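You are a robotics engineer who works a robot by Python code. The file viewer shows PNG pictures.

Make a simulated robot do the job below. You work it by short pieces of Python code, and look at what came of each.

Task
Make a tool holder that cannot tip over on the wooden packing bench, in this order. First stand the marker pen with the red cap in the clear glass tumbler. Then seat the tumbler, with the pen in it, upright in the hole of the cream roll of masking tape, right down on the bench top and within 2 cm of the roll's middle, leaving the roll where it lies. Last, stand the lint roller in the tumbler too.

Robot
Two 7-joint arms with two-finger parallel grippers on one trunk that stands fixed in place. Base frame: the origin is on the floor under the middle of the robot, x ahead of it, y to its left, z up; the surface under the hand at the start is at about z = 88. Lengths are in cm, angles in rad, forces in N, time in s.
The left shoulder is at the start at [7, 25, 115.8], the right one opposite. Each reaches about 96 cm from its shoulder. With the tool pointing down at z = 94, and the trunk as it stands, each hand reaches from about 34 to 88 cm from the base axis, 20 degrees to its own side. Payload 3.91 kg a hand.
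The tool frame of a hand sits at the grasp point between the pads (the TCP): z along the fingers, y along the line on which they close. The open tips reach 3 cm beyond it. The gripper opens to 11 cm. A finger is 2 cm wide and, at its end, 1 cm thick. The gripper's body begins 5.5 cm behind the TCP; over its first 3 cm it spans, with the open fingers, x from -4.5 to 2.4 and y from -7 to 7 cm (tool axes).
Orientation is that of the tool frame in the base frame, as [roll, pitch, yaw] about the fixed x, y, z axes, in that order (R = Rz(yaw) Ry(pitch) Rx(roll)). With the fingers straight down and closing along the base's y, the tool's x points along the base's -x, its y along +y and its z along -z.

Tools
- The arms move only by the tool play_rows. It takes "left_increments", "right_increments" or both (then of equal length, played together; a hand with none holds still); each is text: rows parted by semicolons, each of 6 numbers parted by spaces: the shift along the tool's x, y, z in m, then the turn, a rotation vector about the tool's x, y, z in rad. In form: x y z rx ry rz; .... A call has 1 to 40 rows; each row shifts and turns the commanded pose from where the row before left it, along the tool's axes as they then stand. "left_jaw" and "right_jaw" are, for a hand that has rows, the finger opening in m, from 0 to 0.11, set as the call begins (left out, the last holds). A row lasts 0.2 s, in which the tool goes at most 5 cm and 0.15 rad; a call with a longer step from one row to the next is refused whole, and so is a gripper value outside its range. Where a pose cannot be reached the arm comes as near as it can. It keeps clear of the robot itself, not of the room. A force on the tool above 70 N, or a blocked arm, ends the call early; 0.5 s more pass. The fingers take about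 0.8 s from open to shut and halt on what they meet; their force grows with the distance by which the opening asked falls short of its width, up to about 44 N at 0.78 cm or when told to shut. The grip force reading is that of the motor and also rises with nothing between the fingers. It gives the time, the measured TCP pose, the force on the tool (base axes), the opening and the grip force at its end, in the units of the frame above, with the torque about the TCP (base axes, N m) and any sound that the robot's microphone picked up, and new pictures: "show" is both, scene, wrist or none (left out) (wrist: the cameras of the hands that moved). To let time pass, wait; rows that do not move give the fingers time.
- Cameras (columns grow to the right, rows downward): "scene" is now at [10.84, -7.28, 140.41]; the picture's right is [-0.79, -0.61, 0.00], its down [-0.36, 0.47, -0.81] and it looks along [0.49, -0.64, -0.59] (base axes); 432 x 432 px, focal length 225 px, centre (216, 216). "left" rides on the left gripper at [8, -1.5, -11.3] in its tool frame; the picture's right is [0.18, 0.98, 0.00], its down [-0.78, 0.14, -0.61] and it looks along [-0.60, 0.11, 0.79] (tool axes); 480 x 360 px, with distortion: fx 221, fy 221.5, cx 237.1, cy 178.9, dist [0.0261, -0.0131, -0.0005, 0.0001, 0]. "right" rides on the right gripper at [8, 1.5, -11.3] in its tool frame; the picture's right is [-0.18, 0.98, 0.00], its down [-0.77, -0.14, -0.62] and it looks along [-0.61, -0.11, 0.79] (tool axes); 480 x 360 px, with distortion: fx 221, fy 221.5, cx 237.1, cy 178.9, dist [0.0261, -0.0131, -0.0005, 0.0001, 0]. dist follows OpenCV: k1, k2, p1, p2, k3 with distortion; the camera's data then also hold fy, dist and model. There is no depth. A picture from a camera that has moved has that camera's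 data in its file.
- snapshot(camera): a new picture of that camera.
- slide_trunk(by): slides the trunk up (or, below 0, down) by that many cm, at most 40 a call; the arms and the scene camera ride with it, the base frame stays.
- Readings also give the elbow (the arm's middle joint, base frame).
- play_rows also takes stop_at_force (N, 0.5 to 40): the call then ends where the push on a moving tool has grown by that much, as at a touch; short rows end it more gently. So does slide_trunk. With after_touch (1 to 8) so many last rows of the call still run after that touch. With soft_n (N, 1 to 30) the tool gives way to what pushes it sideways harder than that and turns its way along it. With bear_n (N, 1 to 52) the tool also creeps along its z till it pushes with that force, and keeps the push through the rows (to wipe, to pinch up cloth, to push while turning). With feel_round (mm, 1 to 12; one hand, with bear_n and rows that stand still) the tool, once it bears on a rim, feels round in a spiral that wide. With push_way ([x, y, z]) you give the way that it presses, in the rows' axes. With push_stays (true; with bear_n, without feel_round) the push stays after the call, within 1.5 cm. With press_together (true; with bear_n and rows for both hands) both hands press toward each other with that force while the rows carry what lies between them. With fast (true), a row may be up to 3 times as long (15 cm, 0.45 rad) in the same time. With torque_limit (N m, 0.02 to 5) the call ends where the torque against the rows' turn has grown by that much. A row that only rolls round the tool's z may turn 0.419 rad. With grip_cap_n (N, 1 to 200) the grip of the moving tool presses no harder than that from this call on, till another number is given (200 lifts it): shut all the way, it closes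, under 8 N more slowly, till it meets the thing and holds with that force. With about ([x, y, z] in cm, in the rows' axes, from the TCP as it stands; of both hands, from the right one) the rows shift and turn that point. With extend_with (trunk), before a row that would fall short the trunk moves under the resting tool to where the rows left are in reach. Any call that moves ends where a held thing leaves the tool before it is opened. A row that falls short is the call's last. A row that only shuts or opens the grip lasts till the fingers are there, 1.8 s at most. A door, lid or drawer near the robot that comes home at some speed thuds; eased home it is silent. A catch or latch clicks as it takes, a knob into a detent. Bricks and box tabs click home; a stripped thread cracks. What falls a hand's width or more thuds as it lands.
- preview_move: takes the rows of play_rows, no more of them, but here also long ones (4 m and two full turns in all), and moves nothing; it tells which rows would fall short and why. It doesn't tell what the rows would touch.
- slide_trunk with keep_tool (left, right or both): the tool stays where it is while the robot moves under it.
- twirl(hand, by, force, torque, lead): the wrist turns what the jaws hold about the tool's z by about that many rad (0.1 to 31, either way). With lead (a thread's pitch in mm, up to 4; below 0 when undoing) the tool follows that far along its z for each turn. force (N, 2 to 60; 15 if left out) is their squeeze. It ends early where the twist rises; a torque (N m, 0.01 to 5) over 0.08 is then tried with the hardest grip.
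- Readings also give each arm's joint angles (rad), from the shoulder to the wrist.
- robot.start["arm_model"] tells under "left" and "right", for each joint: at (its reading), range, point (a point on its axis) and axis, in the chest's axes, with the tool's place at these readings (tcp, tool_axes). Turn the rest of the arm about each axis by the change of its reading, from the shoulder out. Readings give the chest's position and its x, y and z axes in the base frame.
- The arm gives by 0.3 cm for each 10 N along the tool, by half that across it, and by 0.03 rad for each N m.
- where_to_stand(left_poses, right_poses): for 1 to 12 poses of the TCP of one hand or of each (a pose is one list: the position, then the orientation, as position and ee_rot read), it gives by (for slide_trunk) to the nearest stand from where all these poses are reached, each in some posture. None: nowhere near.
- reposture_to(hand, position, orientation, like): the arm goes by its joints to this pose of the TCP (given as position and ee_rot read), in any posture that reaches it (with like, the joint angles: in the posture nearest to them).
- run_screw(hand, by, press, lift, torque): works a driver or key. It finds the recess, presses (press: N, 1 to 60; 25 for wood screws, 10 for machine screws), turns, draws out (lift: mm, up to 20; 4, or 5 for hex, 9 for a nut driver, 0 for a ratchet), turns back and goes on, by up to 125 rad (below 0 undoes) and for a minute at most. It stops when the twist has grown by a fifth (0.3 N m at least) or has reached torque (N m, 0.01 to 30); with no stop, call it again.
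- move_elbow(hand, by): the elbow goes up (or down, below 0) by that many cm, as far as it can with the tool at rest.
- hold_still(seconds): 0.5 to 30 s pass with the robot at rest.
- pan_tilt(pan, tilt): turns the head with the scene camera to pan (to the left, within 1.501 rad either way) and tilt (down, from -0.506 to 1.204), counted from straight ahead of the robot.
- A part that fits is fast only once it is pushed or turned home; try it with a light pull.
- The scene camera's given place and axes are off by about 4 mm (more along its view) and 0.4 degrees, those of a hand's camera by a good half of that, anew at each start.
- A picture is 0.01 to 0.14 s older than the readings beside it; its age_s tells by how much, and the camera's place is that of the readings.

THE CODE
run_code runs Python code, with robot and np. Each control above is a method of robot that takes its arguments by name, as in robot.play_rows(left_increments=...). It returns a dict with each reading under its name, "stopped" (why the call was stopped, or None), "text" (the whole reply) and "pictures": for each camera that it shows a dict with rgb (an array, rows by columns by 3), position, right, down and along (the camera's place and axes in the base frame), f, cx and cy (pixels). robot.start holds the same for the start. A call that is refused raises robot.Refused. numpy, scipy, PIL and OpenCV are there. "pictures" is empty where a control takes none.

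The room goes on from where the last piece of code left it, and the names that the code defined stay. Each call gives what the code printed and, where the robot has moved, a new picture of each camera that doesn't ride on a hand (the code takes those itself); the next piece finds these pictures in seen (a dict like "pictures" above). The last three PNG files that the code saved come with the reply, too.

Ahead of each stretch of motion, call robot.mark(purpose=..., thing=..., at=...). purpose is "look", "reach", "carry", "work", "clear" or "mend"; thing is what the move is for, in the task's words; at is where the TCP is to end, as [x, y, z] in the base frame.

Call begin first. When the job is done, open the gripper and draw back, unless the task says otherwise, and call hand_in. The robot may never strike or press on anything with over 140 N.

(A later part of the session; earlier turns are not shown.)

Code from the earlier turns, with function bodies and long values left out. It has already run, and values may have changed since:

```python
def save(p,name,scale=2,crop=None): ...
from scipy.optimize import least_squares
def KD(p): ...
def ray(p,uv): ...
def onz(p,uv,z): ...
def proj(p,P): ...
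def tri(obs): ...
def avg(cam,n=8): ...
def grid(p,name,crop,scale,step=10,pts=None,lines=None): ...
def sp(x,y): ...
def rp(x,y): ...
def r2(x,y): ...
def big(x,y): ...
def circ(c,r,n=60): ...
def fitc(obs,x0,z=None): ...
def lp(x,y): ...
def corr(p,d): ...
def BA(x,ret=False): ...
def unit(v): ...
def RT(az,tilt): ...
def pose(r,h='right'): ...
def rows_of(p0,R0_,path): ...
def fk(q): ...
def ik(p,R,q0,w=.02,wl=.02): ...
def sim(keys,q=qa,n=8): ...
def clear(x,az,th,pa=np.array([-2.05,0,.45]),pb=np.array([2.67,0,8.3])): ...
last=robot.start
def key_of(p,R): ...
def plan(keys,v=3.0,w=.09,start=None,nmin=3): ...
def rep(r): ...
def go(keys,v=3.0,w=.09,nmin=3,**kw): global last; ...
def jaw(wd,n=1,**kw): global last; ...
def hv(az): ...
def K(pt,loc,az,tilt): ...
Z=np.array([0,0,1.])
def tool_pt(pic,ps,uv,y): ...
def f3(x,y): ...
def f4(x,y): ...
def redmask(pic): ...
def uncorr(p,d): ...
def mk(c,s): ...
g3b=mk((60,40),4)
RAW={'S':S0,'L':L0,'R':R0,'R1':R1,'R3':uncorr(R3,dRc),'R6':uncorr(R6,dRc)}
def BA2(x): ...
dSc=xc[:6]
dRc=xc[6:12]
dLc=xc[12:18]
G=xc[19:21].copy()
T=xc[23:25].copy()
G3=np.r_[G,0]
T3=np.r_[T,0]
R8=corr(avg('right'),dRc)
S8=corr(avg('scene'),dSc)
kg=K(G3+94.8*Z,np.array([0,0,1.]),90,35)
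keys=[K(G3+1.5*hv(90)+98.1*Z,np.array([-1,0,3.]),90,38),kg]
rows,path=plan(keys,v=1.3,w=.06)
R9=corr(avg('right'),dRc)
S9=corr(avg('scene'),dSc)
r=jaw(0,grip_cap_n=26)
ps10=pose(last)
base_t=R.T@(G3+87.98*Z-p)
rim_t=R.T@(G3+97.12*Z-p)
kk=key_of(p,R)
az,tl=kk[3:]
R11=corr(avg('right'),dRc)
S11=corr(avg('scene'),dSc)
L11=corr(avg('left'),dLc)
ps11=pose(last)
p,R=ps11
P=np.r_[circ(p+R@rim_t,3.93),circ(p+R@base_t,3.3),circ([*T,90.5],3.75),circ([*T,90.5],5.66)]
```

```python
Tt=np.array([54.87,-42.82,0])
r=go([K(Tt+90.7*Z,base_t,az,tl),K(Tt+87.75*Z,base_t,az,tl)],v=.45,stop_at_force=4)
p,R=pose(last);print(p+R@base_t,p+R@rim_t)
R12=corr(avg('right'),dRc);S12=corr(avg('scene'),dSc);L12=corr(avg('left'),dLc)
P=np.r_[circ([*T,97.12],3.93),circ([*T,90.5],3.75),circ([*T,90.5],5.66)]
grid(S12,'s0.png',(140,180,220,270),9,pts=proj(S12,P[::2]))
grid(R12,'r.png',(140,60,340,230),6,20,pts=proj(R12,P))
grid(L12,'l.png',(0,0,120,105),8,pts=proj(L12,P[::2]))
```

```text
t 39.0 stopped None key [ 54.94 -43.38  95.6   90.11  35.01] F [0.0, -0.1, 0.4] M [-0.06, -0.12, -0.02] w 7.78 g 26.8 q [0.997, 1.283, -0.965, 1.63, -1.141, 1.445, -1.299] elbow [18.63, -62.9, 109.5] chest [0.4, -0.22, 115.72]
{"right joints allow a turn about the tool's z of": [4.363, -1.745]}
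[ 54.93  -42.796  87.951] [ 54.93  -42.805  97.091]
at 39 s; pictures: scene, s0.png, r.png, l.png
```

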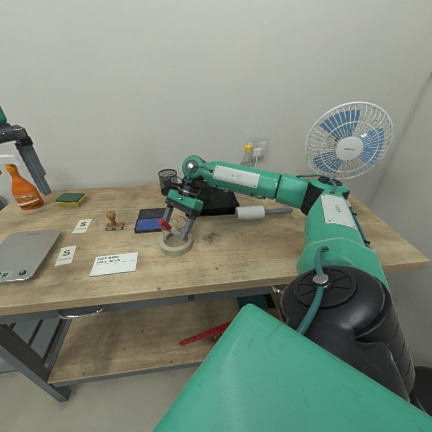

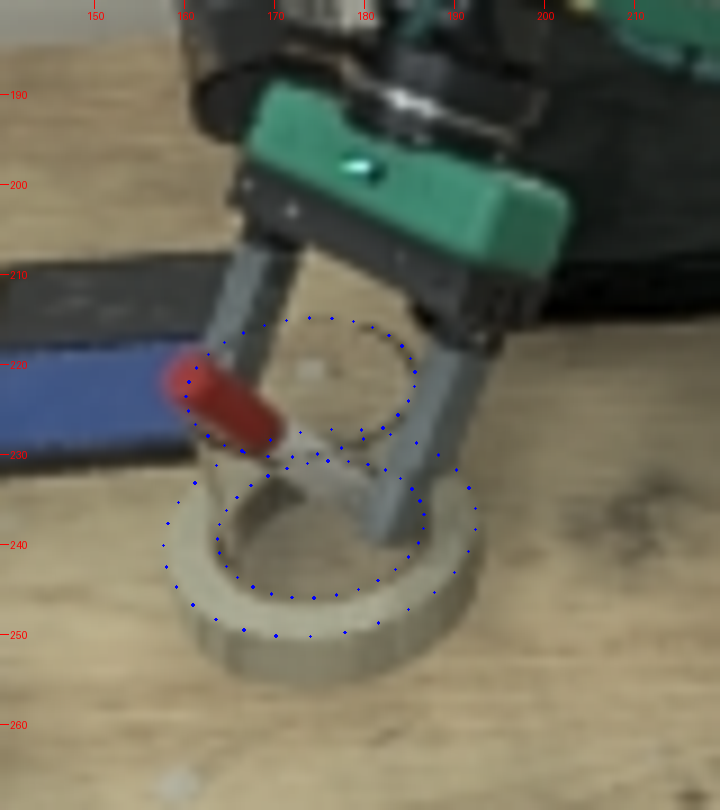

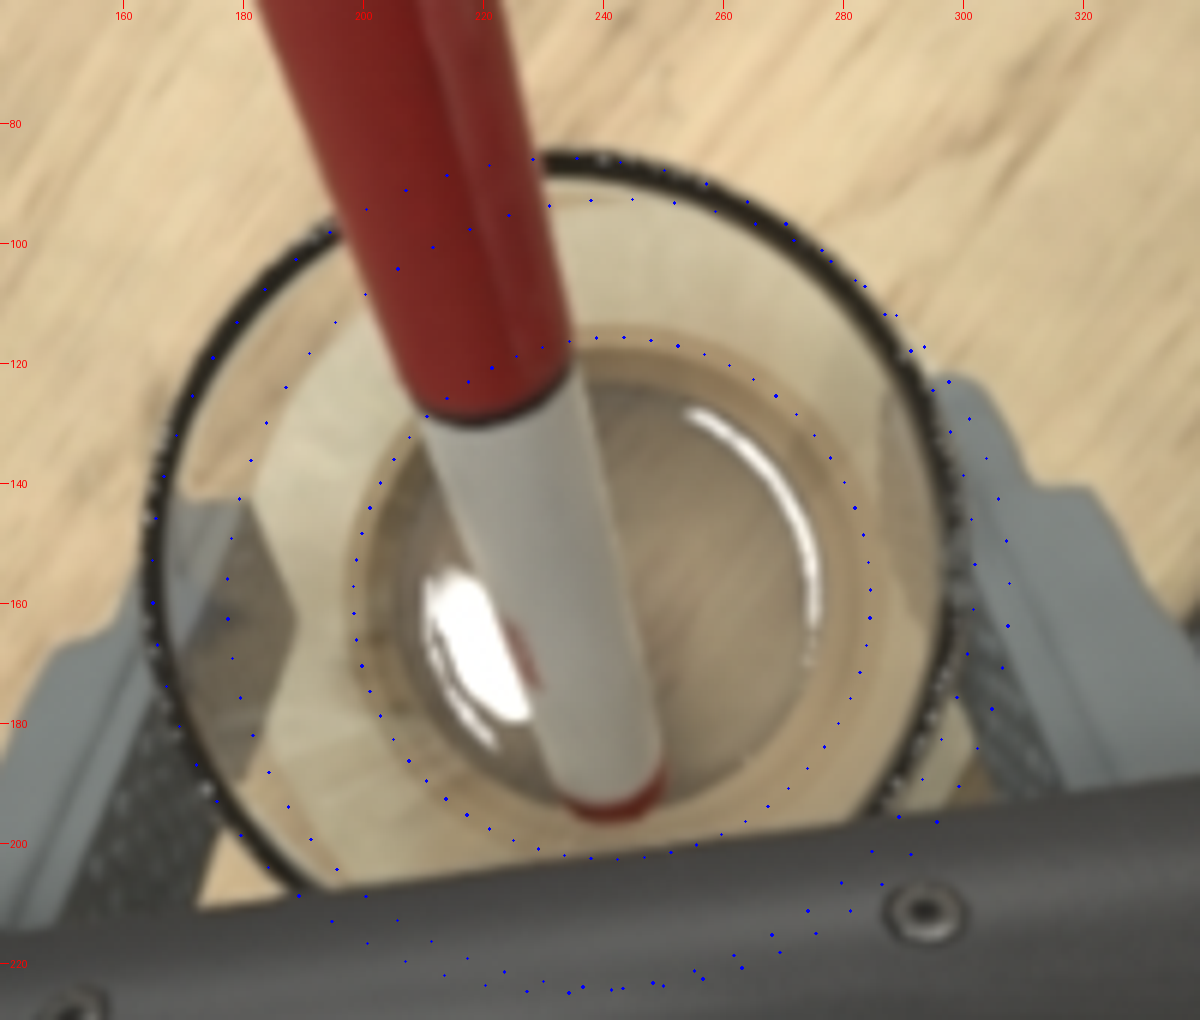

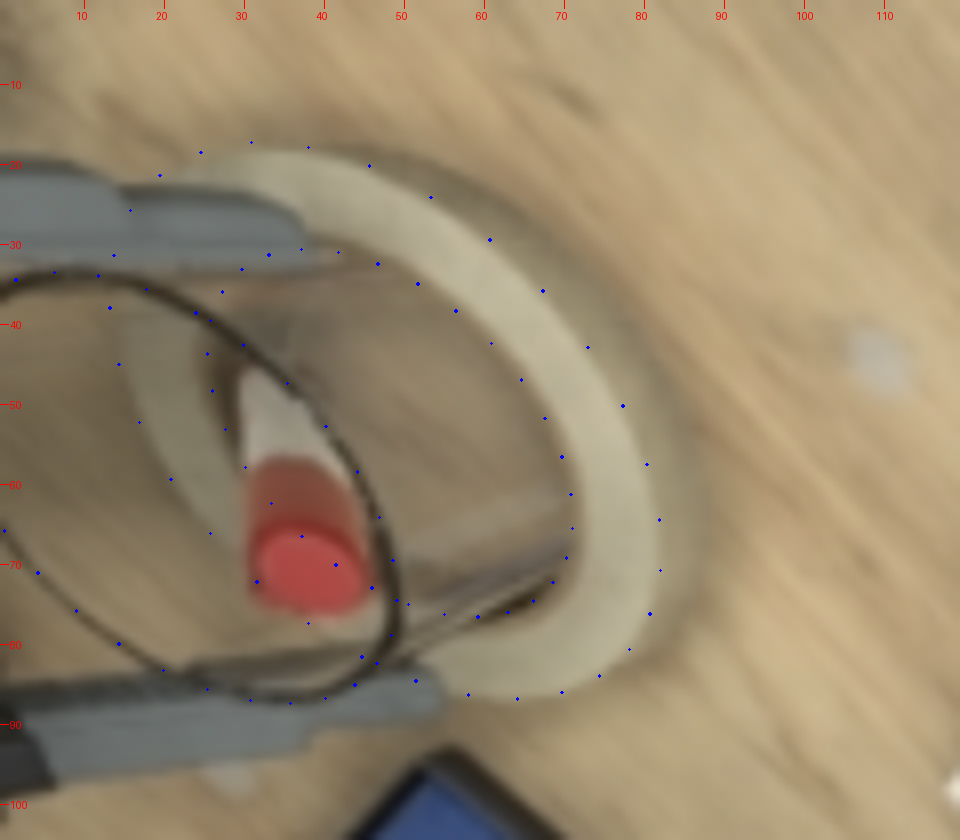

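```python
C={k:corr(v,dSc if k[0]=='S' else dRc if k[0]=='R' else dLc) for k,v in RAW.items()}
def linedist(pic,uv,a,u):
    o,d=ray(pic,uv);n=unit(np.cross(d,u));s=np.linalg.lstsq(np.c_[u,-d],o-a,rcond=None)[0][0];return (o-a)@n,s
sil_r=[('R',r2(*a)) for a in [(560,732),(660,785),(790,853),(470,858),(580,912),(700,972)]]+[('S',sp(*a)) for a in [(720,96),(800,92),(890,88),(720,200),(800,196),(900,190)]]
hp=[('R',r2(150,566),r2(118,632)),('R',r2(280,627),r2(240,702)),('R',r2(440,717),r2(408,778)),('R3',g3b(320,585),g3b(318,639)),('R3',g3b(430,594),g3b(428,648)),('R3',g3b(530,606),g3b(528,652)),('S',sp(1080,103),sp(1082,149)),('S',sp(960,116),sp(962,154)),('R1',big(365,498),big(365,532))]
def fr(x):
    a=np.array([39,x[0],x[1]]);u=unit(hv(x[2])+x[3]*Z);res=[]
    for c,uv in sil_r: res.append(abs(linedist(C[c],uv,a,u)[0])-x[4])
    for c,u1,u2 in hp: res.append((linedist(C[c],u1,a,u)[0]+linedist(C[c],u2,a,u)[0])/2)
    return res
s=least_squares(fr,[-74,90.5,45,0,2.5]);xr=s.x;print(xr,s.fun)
ra=np.array([39,xr[0],xr[1]]);ru=unit(hv(xr[2])+xr[3]*Z)
for c,u1,u2 in hp: d1=linedist(C[c],u1,ra,ru);d2=linedist(C[c],u2,ra,ru);print(c,'width %.2f at %.1f'%(abs(d1[0]-d2[0]),d1[1]))
for n,c,uv in [('end','R',r2(63,575)),('end','R3',g3b(272,608)),('end','R1',big(324,514)),('end','S',sp(1141,122)),('roll0','R',r2(455,848)),('roll0','R',r2(528,720)),('roll0','S',sp(903,89)),('roll0','S',sp(912,188)),('roll1','S',sp(695,98)),('roll1','S',sp(705,200)),('roll1','R1',big(662,487)),('roll0','R1',big(533,485))]: print(n,c,np.round(linedist(C[c],uv,ra,ru),2))
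g12=mk((140,60),6);s12=mk((140,180),9)
print('pen cap top',tri([(S12,s12(187,368)),(L12,lp(310,568)),]))
print('pen tail',onz(R12,g12(607,780),89.25))
grid(R12,'r.png',(140,0,340,230),4,20)
grid(C['R'],'r2.png',(0,70,260,260),4,20)
```

```text
[-73.665  90.912  45.45    0.018   2.482] [-0.001  0.014  0.062  0.02   0.02   0.053  0.024 -0.018 -0.09  -0.089 -0.019  0.022  0.017  0.035  0.002  0.047 -0.016 -0.084 -0.011 -0.069  0.063]
R width 2.18 at -10.2
R width 2.60 at -6.7
R width 2.19 at -2.0
R3 width 2.14 at -10.1
R3 width 2.19 at -5.9
R3 width 1.90 at -1.8
S width 2.23 at -8.7
S width 1.83 at -2.7
R1 width 2.00 at -9.7
end R [  0.35 -11.84]
end R3 [  0.07 -11.76]
end R1 [  0.15 -11.8 ]
end S [ -0.01 -11.77]
roll0 R [2.43 0.22]
roll0 R [-2.33  0.18]
roll0 S [2.31 0.1 ]
roll0 S [-2.45 -0.03]
roll1 S [ 2.48 10.25]
roll1 S [-2.35 10.08]
roll1 R1 [-3.23  9.72]
roll0 R1 [-2.57  0.39]
pen cap top (array([ 55.537, -38.663, 100.022]), [array([-0.,  0.]), array([-0.1,  0. ])])
pen tail [ 54.429 -45.452  89.25 ]
at 39 s; pictures: r.png, r2.png
```

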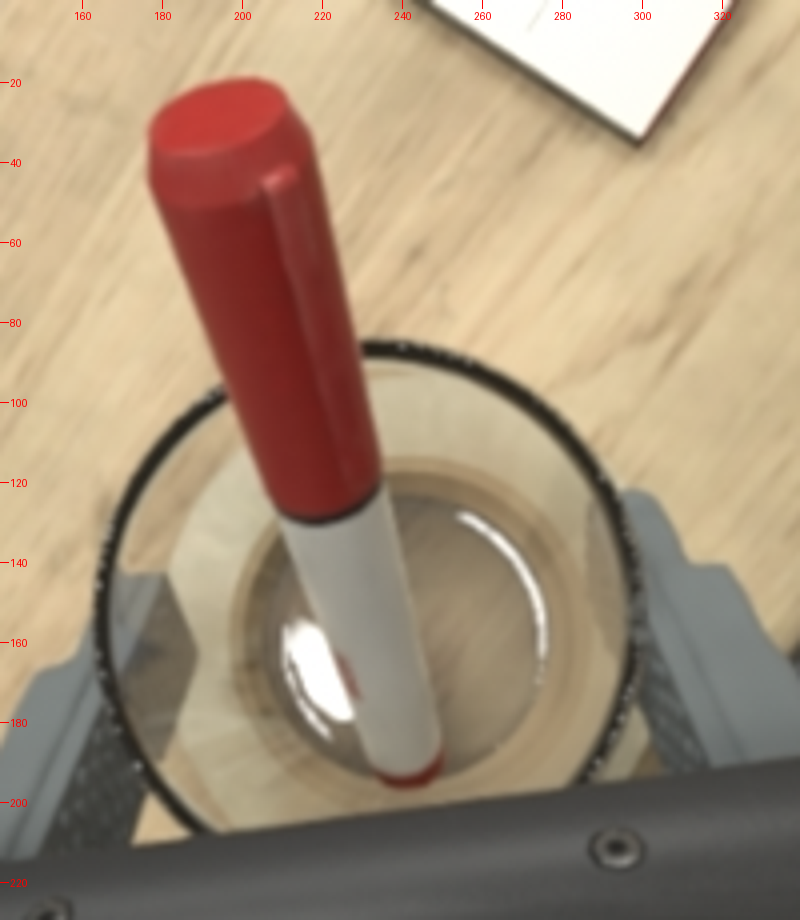

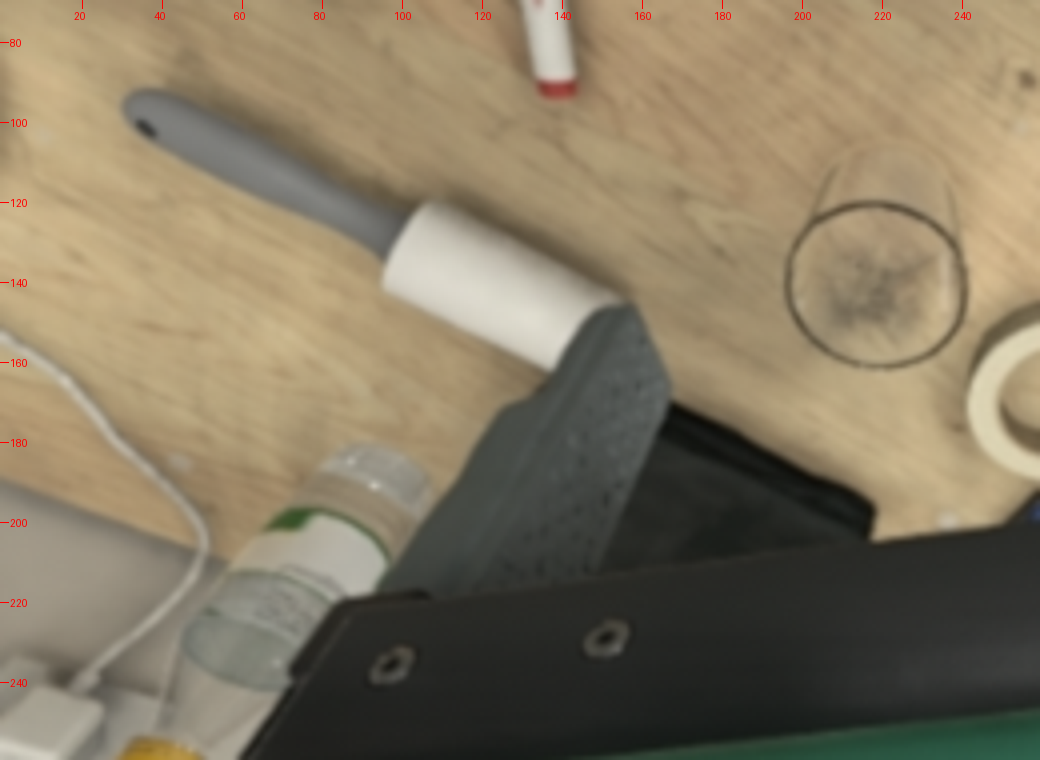

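```python
print('pouch corner',onz(C['S'],(238.5,206),90.5))
print('pen top',tri([(S12,s12(187,368)),(L12,lp(310,568)),(R12,(194,27.5))]))
p,R=pose(last)
back=p-7*R[:,2]
robot.mark(purpose='clear',thing='clear glass tumbler',at=back.tolist())
jaw(.098)
Rl=RT(45.4,-30); gl=ra+3.5*ru; gl[2]=90.55; tl_=gl-1.3*Rl[:,2]; pre=tl_-6.5*Rl[:,2]+1*Z
robot.mark(purpose='reach',thing='lint roller',at=tl_.tolist())
keys=[[*(p-3.5*R[:,2]),90,35],[*back,89,33],[50.5,-57,104.5,68,2],[*pre,45.4,-30]]
rows,path=plan(keys,v=2.6)
for p_,R_ in path[:10]: print((p_+R_@[-1,0,3]).round(1))
go(keys,v=2.6)
R13=corr(avg('right'),dRc);S13=corr(avg('scene'),dSc);ps13=pose(last)
grid(R13,'r.png',(100,0,380,230),4,20,pts=proj(R13,[ra+s*ru for s in np.arange(-12,11)]))
grid(S13,'s0.png',(140,160,310,270),7)
```

```text
pouch corner [ 48.836 -71.729  90.5  ]
pen top (array([ 54.827, -37.943, 100.954]), [array([-0.8, -0.4]), array([-0.9, -2.5]), array([4.2, 0.9])])
t 39.6 stopped None key [ 54.96 -43.25  95.49  90.06  35.18] F [-0.5, -0.2, 0.2] M [0.0, 0.02, -0.02] w 9.82 g 0.0 q [0.995, 1.281, -0.967, 1.63, -1.141, 1.443, -1.299] elbow [18.47, -62.86, 109.59] chest [0.42, -0.22, 115.71]
{'left_mean force': [0.0, 0.17, 0.14], 'right_mean force': [-0.41, -0.4, 0.34], "right joints allow a turn about the tool's z of": [4.363, -1.745]}
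[ 55.  -42.6  92.8]
[ 55.  -43.1  93.5]
[ 54.9 -43.9  94.6]
[ 54.9 -44.9  96.1]
[ 54.9 -46.3  98. ]
[ 54.9 -47.7  98.8]
[ 54.6 -49.1  99.5]
[ 54.1 -50.5 100. ]
[ 53.5 -51.9 100.4]
[ 52.8 -53.2 100.8]
t 44.9 stopped None key [ 44.06 -68.53  98.36  45.22 -30.08] F [0.5, -1.2, 0.2] M [0.0, -0.02, -0.01] w 9.82 g 0.1 q [1.105, 1.443, -1.063, 1.595, -1.977, 2.019, -0.742] elbow [13.57, -64.57, 113.62] chest [0.38, -0.2, 115.79]
{"right joints allow a turn about the tool's z of": [3.665, -2.269]}
at 45 s; pictures: scene, r.png, s0.png
```

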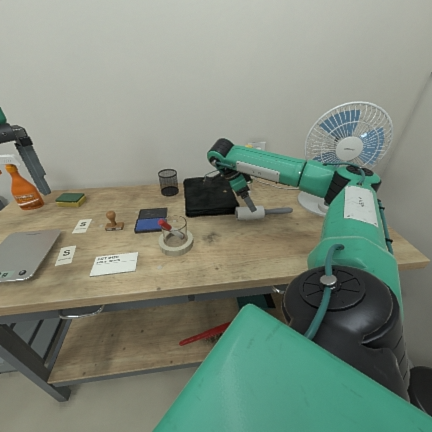

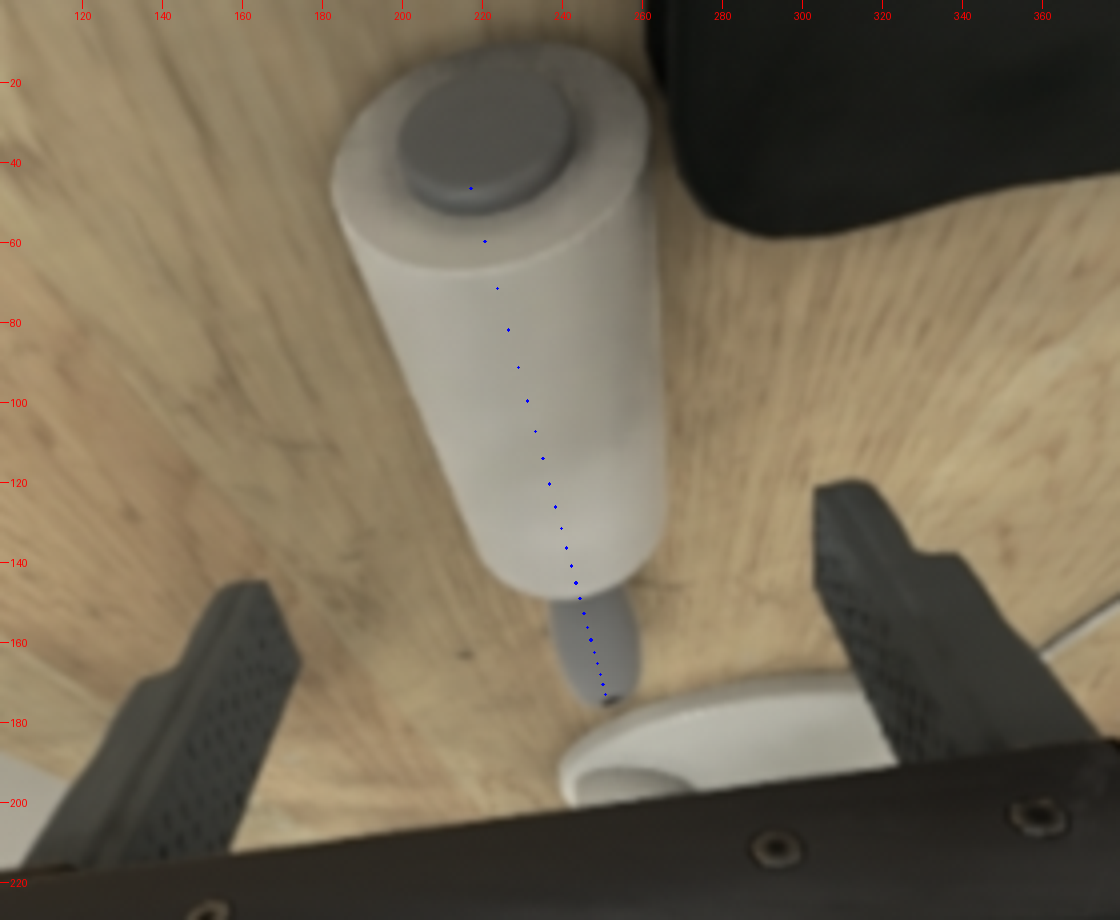

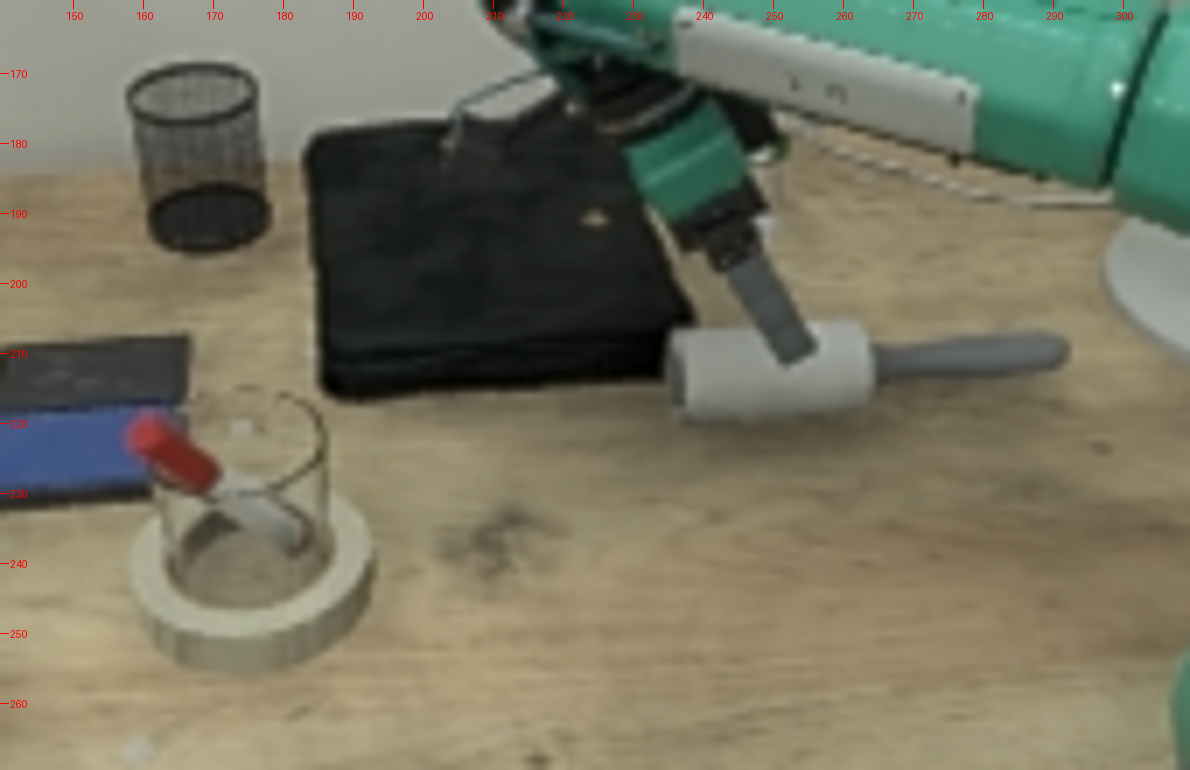

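```python
g13=mk((100,0),4);C['R13']=R13
sil_r+=[('R13',g13(*a)) for a in [(352,240),(410,385),(470,530),(653,180),(660,340),(666,490)]]
hp+=[('R13',g13(556,655),g13(640,645))]
s=least_squares(fr,xr);xr=s.x;print(xr,s.fun)
ra=np.array([39,xr[0],xr[1]]);ru=unit(hv(xr[2])+xr[3]*Z);rv=hv(xr[2]-90)
for uv in [(780,238),(710,215),(675,160)]:
    for z in (88.5,90.5): d=onz(R13,g13(*uv),z)-ra; print(z,round(d@ru,1),round(d@rv,1))
print([np.round(linedist(C[c],uv,ra,ru),2) for c,uv in [('R',r2(63,575)),('R3',g3b(272,608)),('R1',big(324,514))]])
for c,u1,u2 in hp[-1:]: d1=linedist(C[c],u1,ra,ru);d2=linedist(C[c],u2,ra,ru);print(c,'width %.2f at %.1f'%(abs(d1[0]-d2[0]),d1[1]))
t=np.linspace(0,2*np.pi,30)
P=np.vstack([ra+s*ru+xr[4]*(np.outer(np.cos(t),rv)+np.outer(np.sin(t),Z)) for s in (.15,10.2)])
grid(R13,'r.png',(100,0,380,230),4,20,pts=proj(R13,P))
```

```text
[-73.971  90.717  44.624   0.004   2.515] [ 0.038  0.066  0.132 -0.052 -0.059 -0.034  0.059  0.004 -0.083 -0.162 -0.084 -0.032 -0.003  0.02   0.011  0.044  0.063  0.075 -0.007  0.001 -0.046  0.049
 -0.002 -0.058 -0.006 -0.048  0.092  0.038]
88.5 5.8 5.4
90.5 7.6 4.9
88.5 6.7 3.9
90.5 8.4 3.6
88.5 8.0 3.2
90.5 9.5 3.0
[array([  0.33, -11.64]), array([  0.07, -11.56]), array([  0.17, -11.59])]
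R13 width 2.93 at -7.2
at 45 s; pictures: r.png
```

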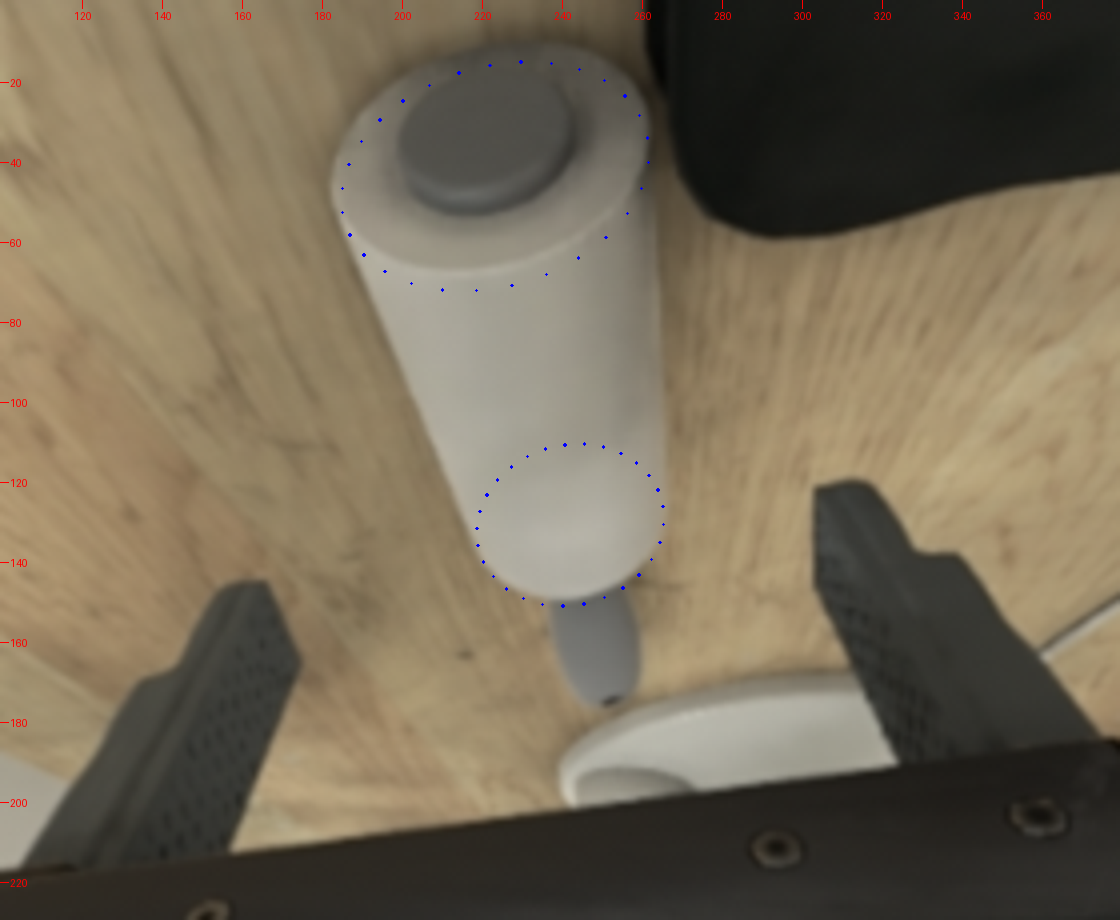

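```python
ra=np.array([39,-73.97,90.58]);ru=hv(44.6)
Rl=RT(44.6,-30); gl=ra+3.3*ru; tl_=gl-1.25*Rl[:,2]
robot.mark(purpose='reach',thing='lint roller',at=tl_.tolist())
r=go([[*(tl_-3*Rl[:,2]),44.6,-30],[*tl_,44.6,-30]],v=1.3,right_jaw=.075)
if r['stopped'] is None and np.linalg.norm(r['right_wrist_force'])<4: jaw(0,grip_cap_n=20)
R14=corr(avg('right'),dRc);S14=corr(avg('scene'),dSc);ps14=pose(last)
grid(R14,'r.png',(100,0,380,230),4,20,pts=proj(R14,P))
grid(S14,'s0.png',(140,160,310,270),7,pts=proj(S14,[ra+s*ru for s in np.linspace(-11.6,10.2,12)]))
print('pen',onz(R12,(194,27.5),100.5)-T3,onz(R12,(219,122),96.3)-T3,onz(R12,g12(607,780),89.25)-T3)
```

```text
t 46.8 stopped None key [ 42.   -71.23  91.57  44.73 -30.14] F [0.0, 0.0, 0.1] M [-0.01, -0.02, 0.03] w 7.51 g 0.1 q [0.984, 1.489, -1.124, 1.562, -1.963, 1.829, -0.737] elbow [11.52, -64.72, 113.45] chest [0.36, -0.2, 115.79]
{"right joints allow a turn about the tool's z of": [3.665, -2.269]}
t 48.4 stopped None key [ 42.02 -71.27  91.57  44.87 -30.25] F [0.5, -0.6, -0.1] M [0.02, -0.01, -0.01] w 5.13 g 16.4 q [0.984, 1.487, -1.124, 1.56, -1.963, 1.831, -0.74] elbow [11.86, -64.78, 113.43] chest [0.38, -0.22, 115.79]
{'left_mean force': [0.23, 0.09, -0.07], 'right_mean force': [-0.14, -0.09, -0.18], "right joints allow a turn about the tool's z of": [3.665, -2.269]}
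pen [ -0.346   5.193 100.5  ] [-0.531  2.235 96.3  ] [-0.498 -2.673 89.25 ]
at 48 s; pictures: scene, r.png, s0.png
```

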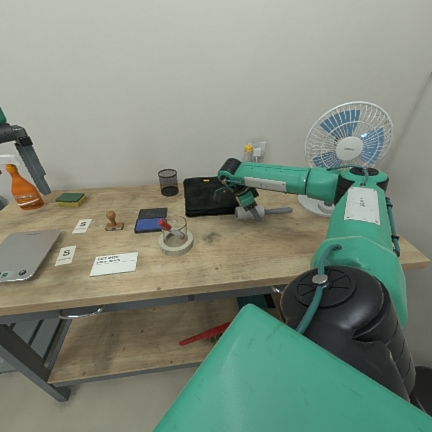

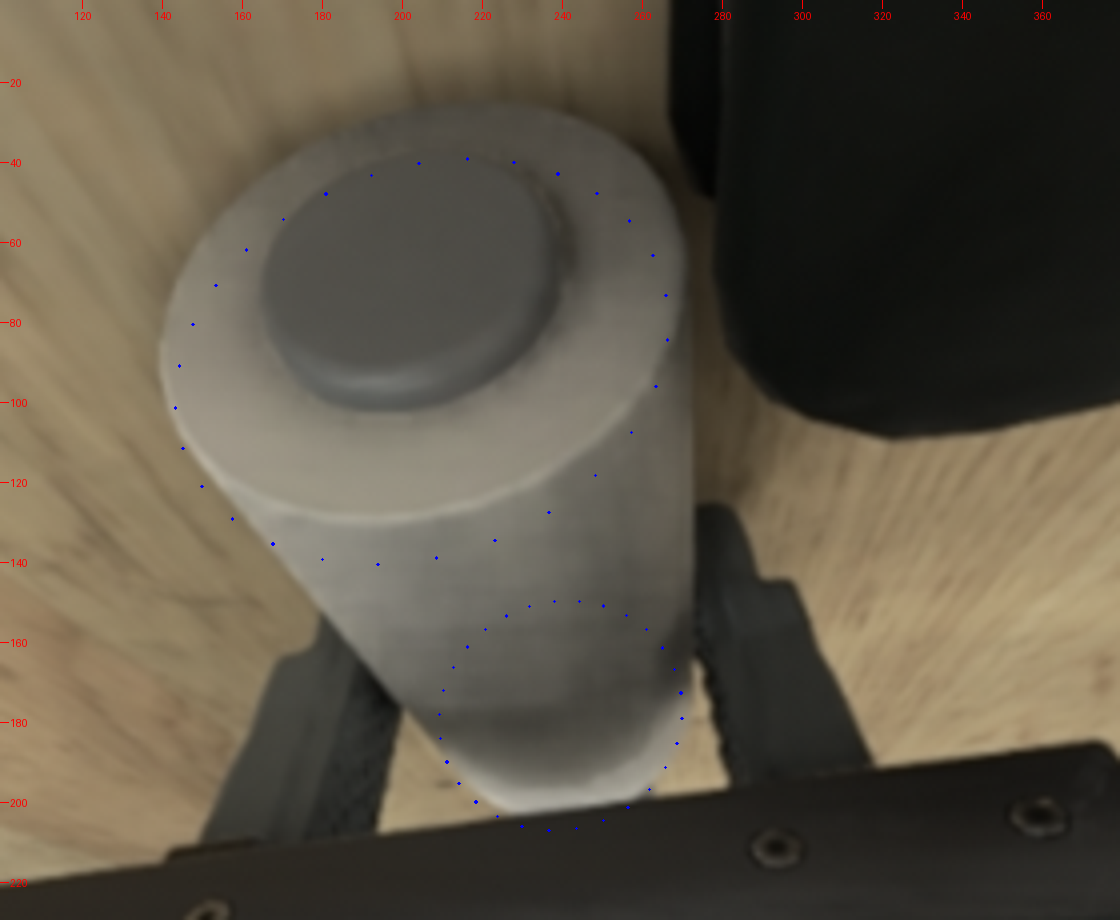

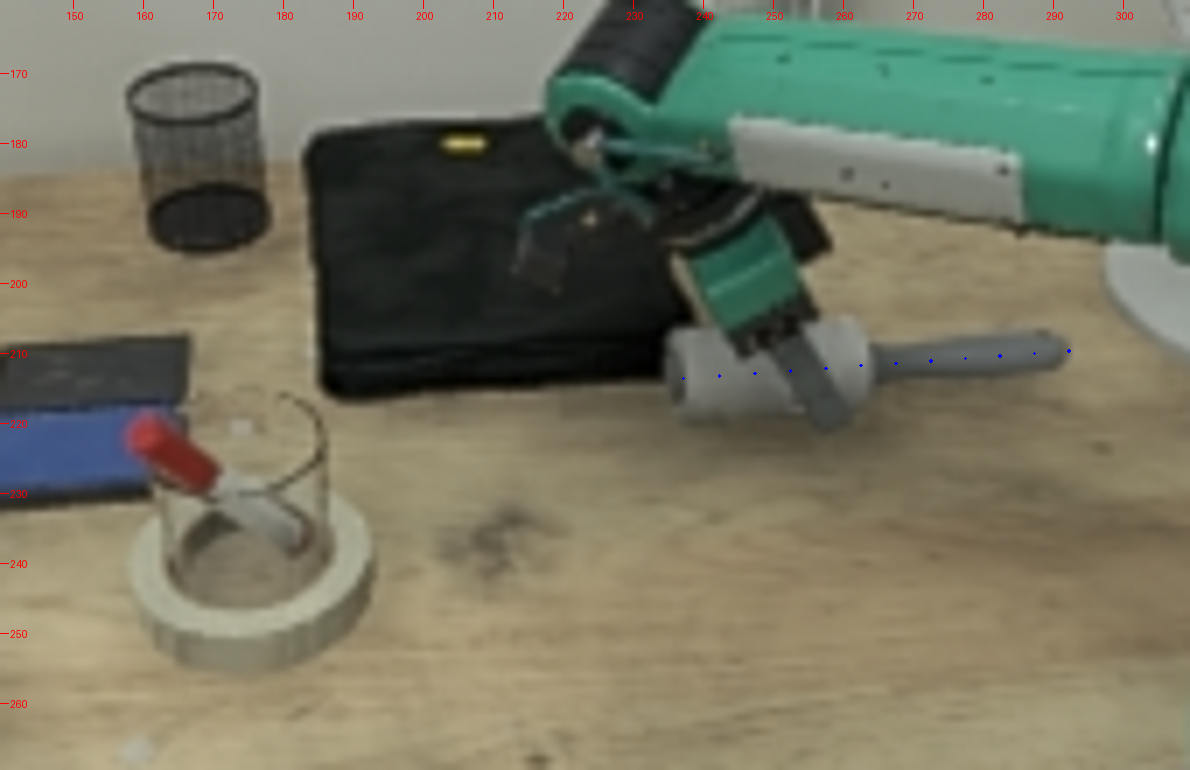

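```python
p,R=ps14
end_t=R.T@(ra-11.6*ru-p); top_t=R.T@(ra+10.45*ru-p); print(end_t,top_t); end_t[1]=top_t[1]=0
e0=p+R@end_t
k_fin=K(T3+[1.3,.1,88.7],end_t,0,50.8)
robot.mark(purpose='carry',thing='lint roller',at=list(map(float,k_fin[:3])))
keys=[K(e0+[0,.5,3],end_t,44.5,-23),K([42,-66,98.5],end_t,28,12),K([55.5,-46.5,101],end_t,4,47),K(T3+[2.1,.1,99.2],end_t,0,50.8)]
rows,path=plan(keys)
for p_,R_ in path[::2]: print(p_.round(1),(p_+R_@end_t).round(1))
go(keys)
R15=corr(avg('right'),dRc);S15=corr(avg('scene'),dSc);L15=corr(avg('left'),dLc);ps15=pose(last);p,R=ps15
ax=np.array([p+R@(end_t+(top_t-end_t)*s) for s in np.linspace(0,1,12)]);print(ax[0]-T3)
Q=np.r_[ax,circ([*T,97.12],3.93,30)]
grid(R15,'r.png',(100,0,380,230),4,20)
grid(S15,'s0.png',(130,160,230,270),9,pts=proj(S15,Q))
grid(L15,'l.png',(0,0,130,160),6,pts=proj(L15,Q))
```

```text
[-13.015  -0.266   8.739] [ 6.032 -0.161 -2.371]
[ 42.  -71.3  91.9] [ 30.9 -82.3  90.8]
[ 41.9 -71.2  93.7] [ 30.9 -82.2  91.9]
[ 41.9 -71.   96.7] [ 30.9 -81.8  93.7]
[ 42.7 -70.1 100. ] [ 31.8 -80.2  95.2]
[ 44.8 -68.2 103.1] [ 33.9 -77.3  96.4]
[ 47.4 -65.7 105.8] [ 36.7 -73.4  97.4]
[ 50.  -63.  108.1] [ 39.7 -69.3  98.1]
[ 51.9 -60.4 110.1] [ 42.4 -65.3  98.6]
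[ 53.5 -57.9 112. ] [ 45.1 -61.4  99.2]
[ 54.9 -55.1 113.8] [ 48.  -57.4  99.9]
[ 56.3 -52.2 115.3] [ 51.  -53.3 100.6]
[ 57.4 -48.9 116.2] [ 53.8 -49.4 101. ]
[ 58.1 -45.9 116.4] [ 55.7 -46.  100.9]
[ 58.4 -43.6 115.4] [ 56.7 -43.7  99.8]
[ 58.5 -42.7 114.8] [ 57.  -42.7  99.2]
t 54.6 stopped None key [ 58.26 -42.61 114.96  -0.14  50.88] F [0.5, -0.2, -1.6] M [-0.01, 0.02, -0.04] w 5.13 g 16.3 q [1.3, 1.386, -0.93, 2.103, -2.0, 1.23, 0.726] elbow [15.78, -64.36, 114.55] chest [0.37, -0.19, 115.59]
{"right joints allow a turn about the tool's z of": [2.269, -3.665]}
[ 1.9    0.167 99.349]
at 55 s; pictures: scene, r.png, s0.png, l.png
```

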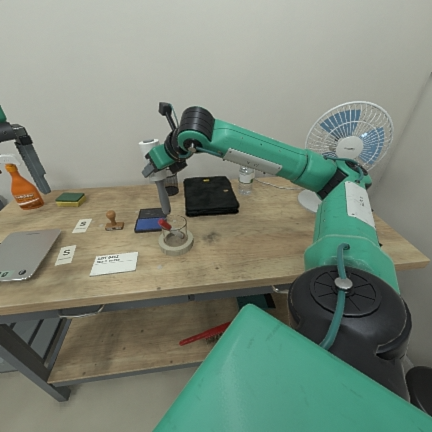

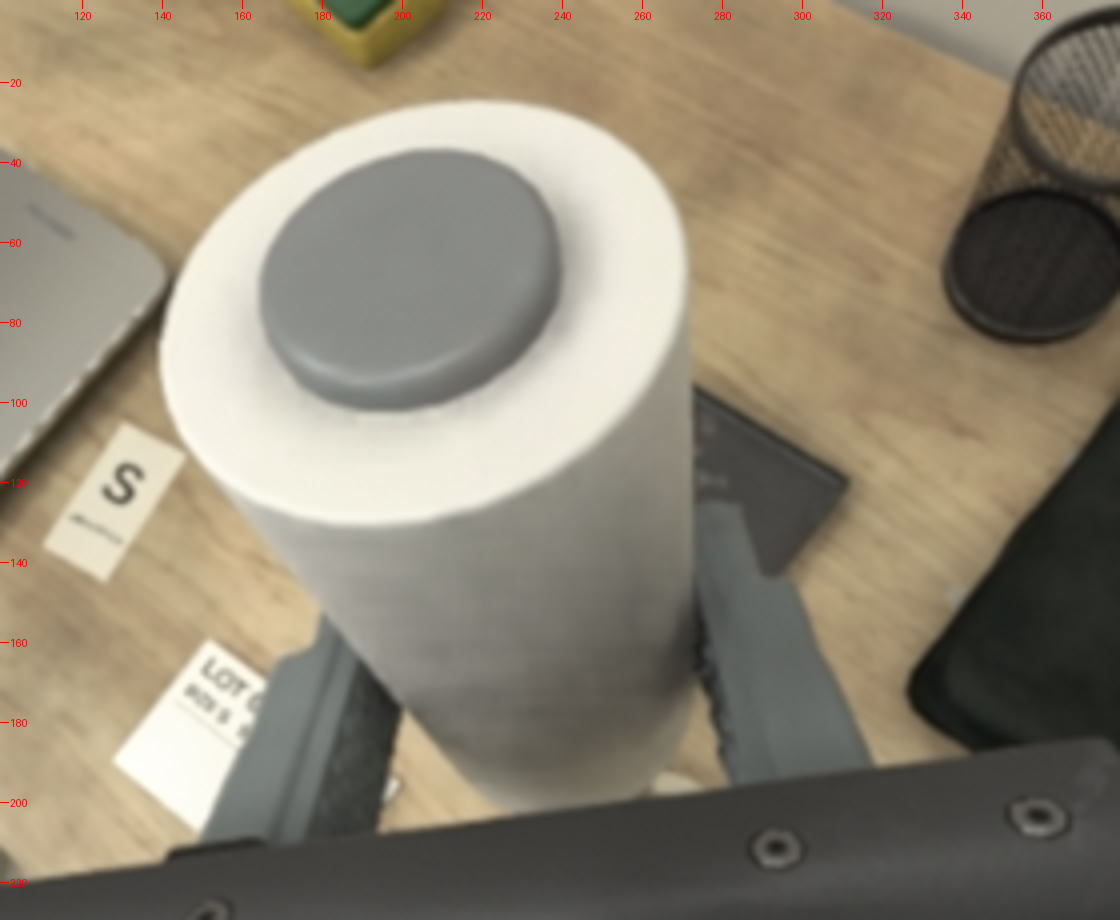

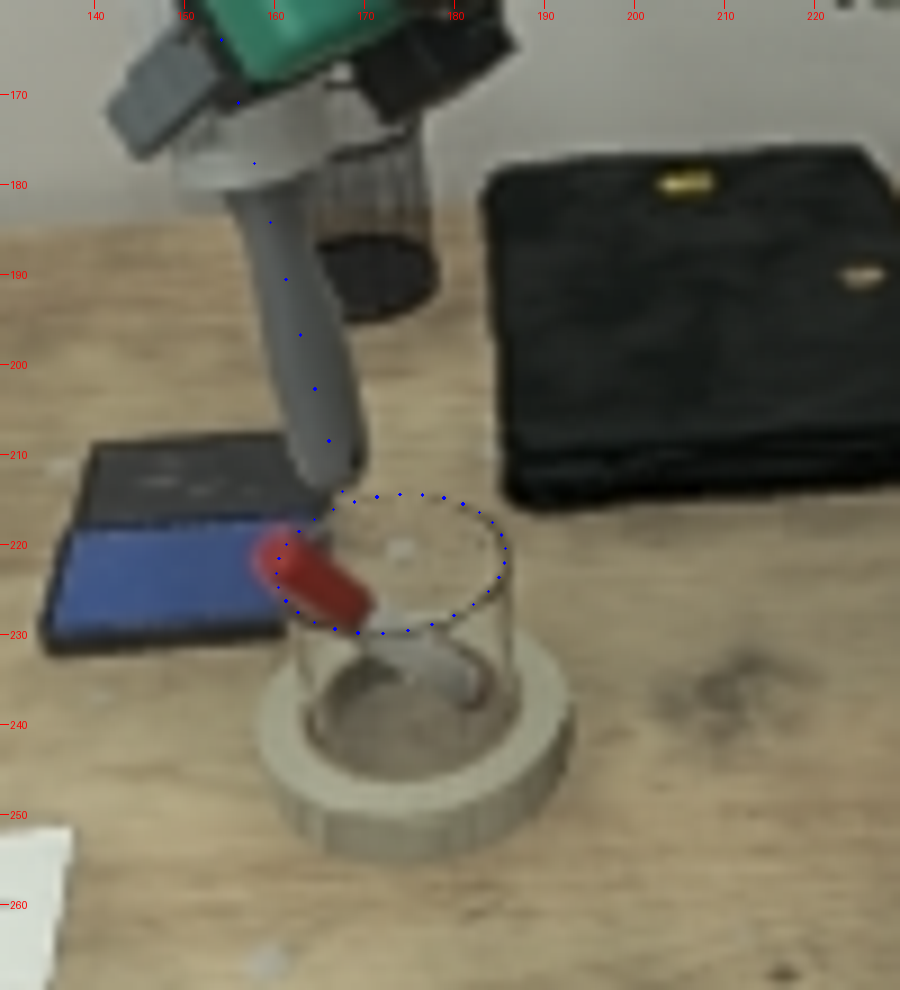

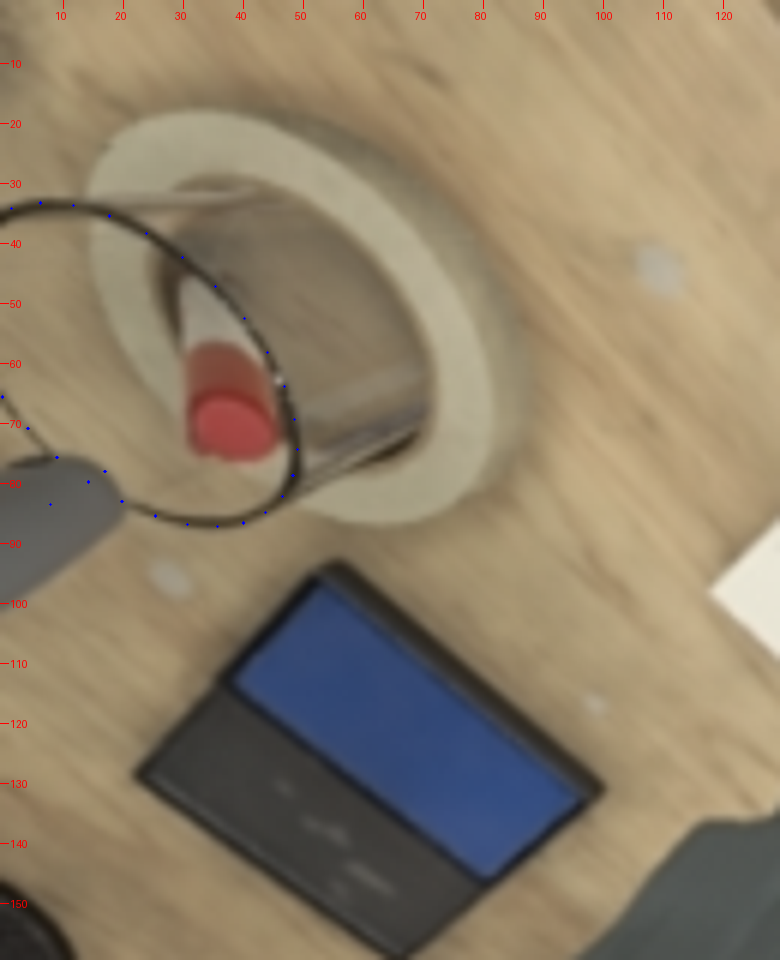

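```python
end_t=end_t+R.T@np.array([.3,0,0])
k_fin=K(T3+[1.25,.1,88.35],end_t,0,50.3)
robot.mark(purpose='carry',thing='lint roller',at=list(map(float,k_fin[:3])))
r=go([K(T3+[1.7,.1,94],end_t,0,50.8),k_fin],v=.6,stop_at_force=3)
R16=corr(avg('right'),dRc);S16=corr(avg('scene'),dSc);L16=corr(avg('left'),dLc);ps16=pose(last);p,R=ps16
ax=np.array([p+R@(end_t+(top_t-end_t)*s) for s in np.linspace(0,1,12)]);print(ax[0]-T3,ax[-1]-T3)
Q=np.r_[ax,circ([*T,97.12],3.93,30)]
grid(R16,'r.png',(100,0,380,230),4,20)
grid(S16,'s0.png',(130,160,230,270),9,pts=proj(S16,Q))
grid(L16,'l.png',(0,0,130,130),7,pts=proj(L16,Q))
```

```text
t 60.2 stopped stopped in row 22 (right hand): the force on the tool changed by as much as was asked; the commanded pose now lies on the row's line, as far along as the tool got key [ 57.64 -42.71 104.33  -0.09  50.36] F [0.2, 0.0, -1.5] M [-0.01, -0.01, -0.02] w 5.13 g 16.4 q [1.091, 1.459, -1.026, 2.169, -2.206, 1.004, 0.857] elbow [12.93, -64.61, 113.77] chest [0.35, -0.2, 115.58]
{"right joints allow a turn about the tool's z of": [2.094, -3.84], 'stopped in row 22 (right hand)': "the force on the tool changed by as much as was asked; the commanded pose now lies on the row's line, as far along as the tool got"}
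[ 1.44   0.026 88.73 ] [  4.734   0.084 110.487]
at 60 s; pictures: scene, r.png, s0.png, l.png
```

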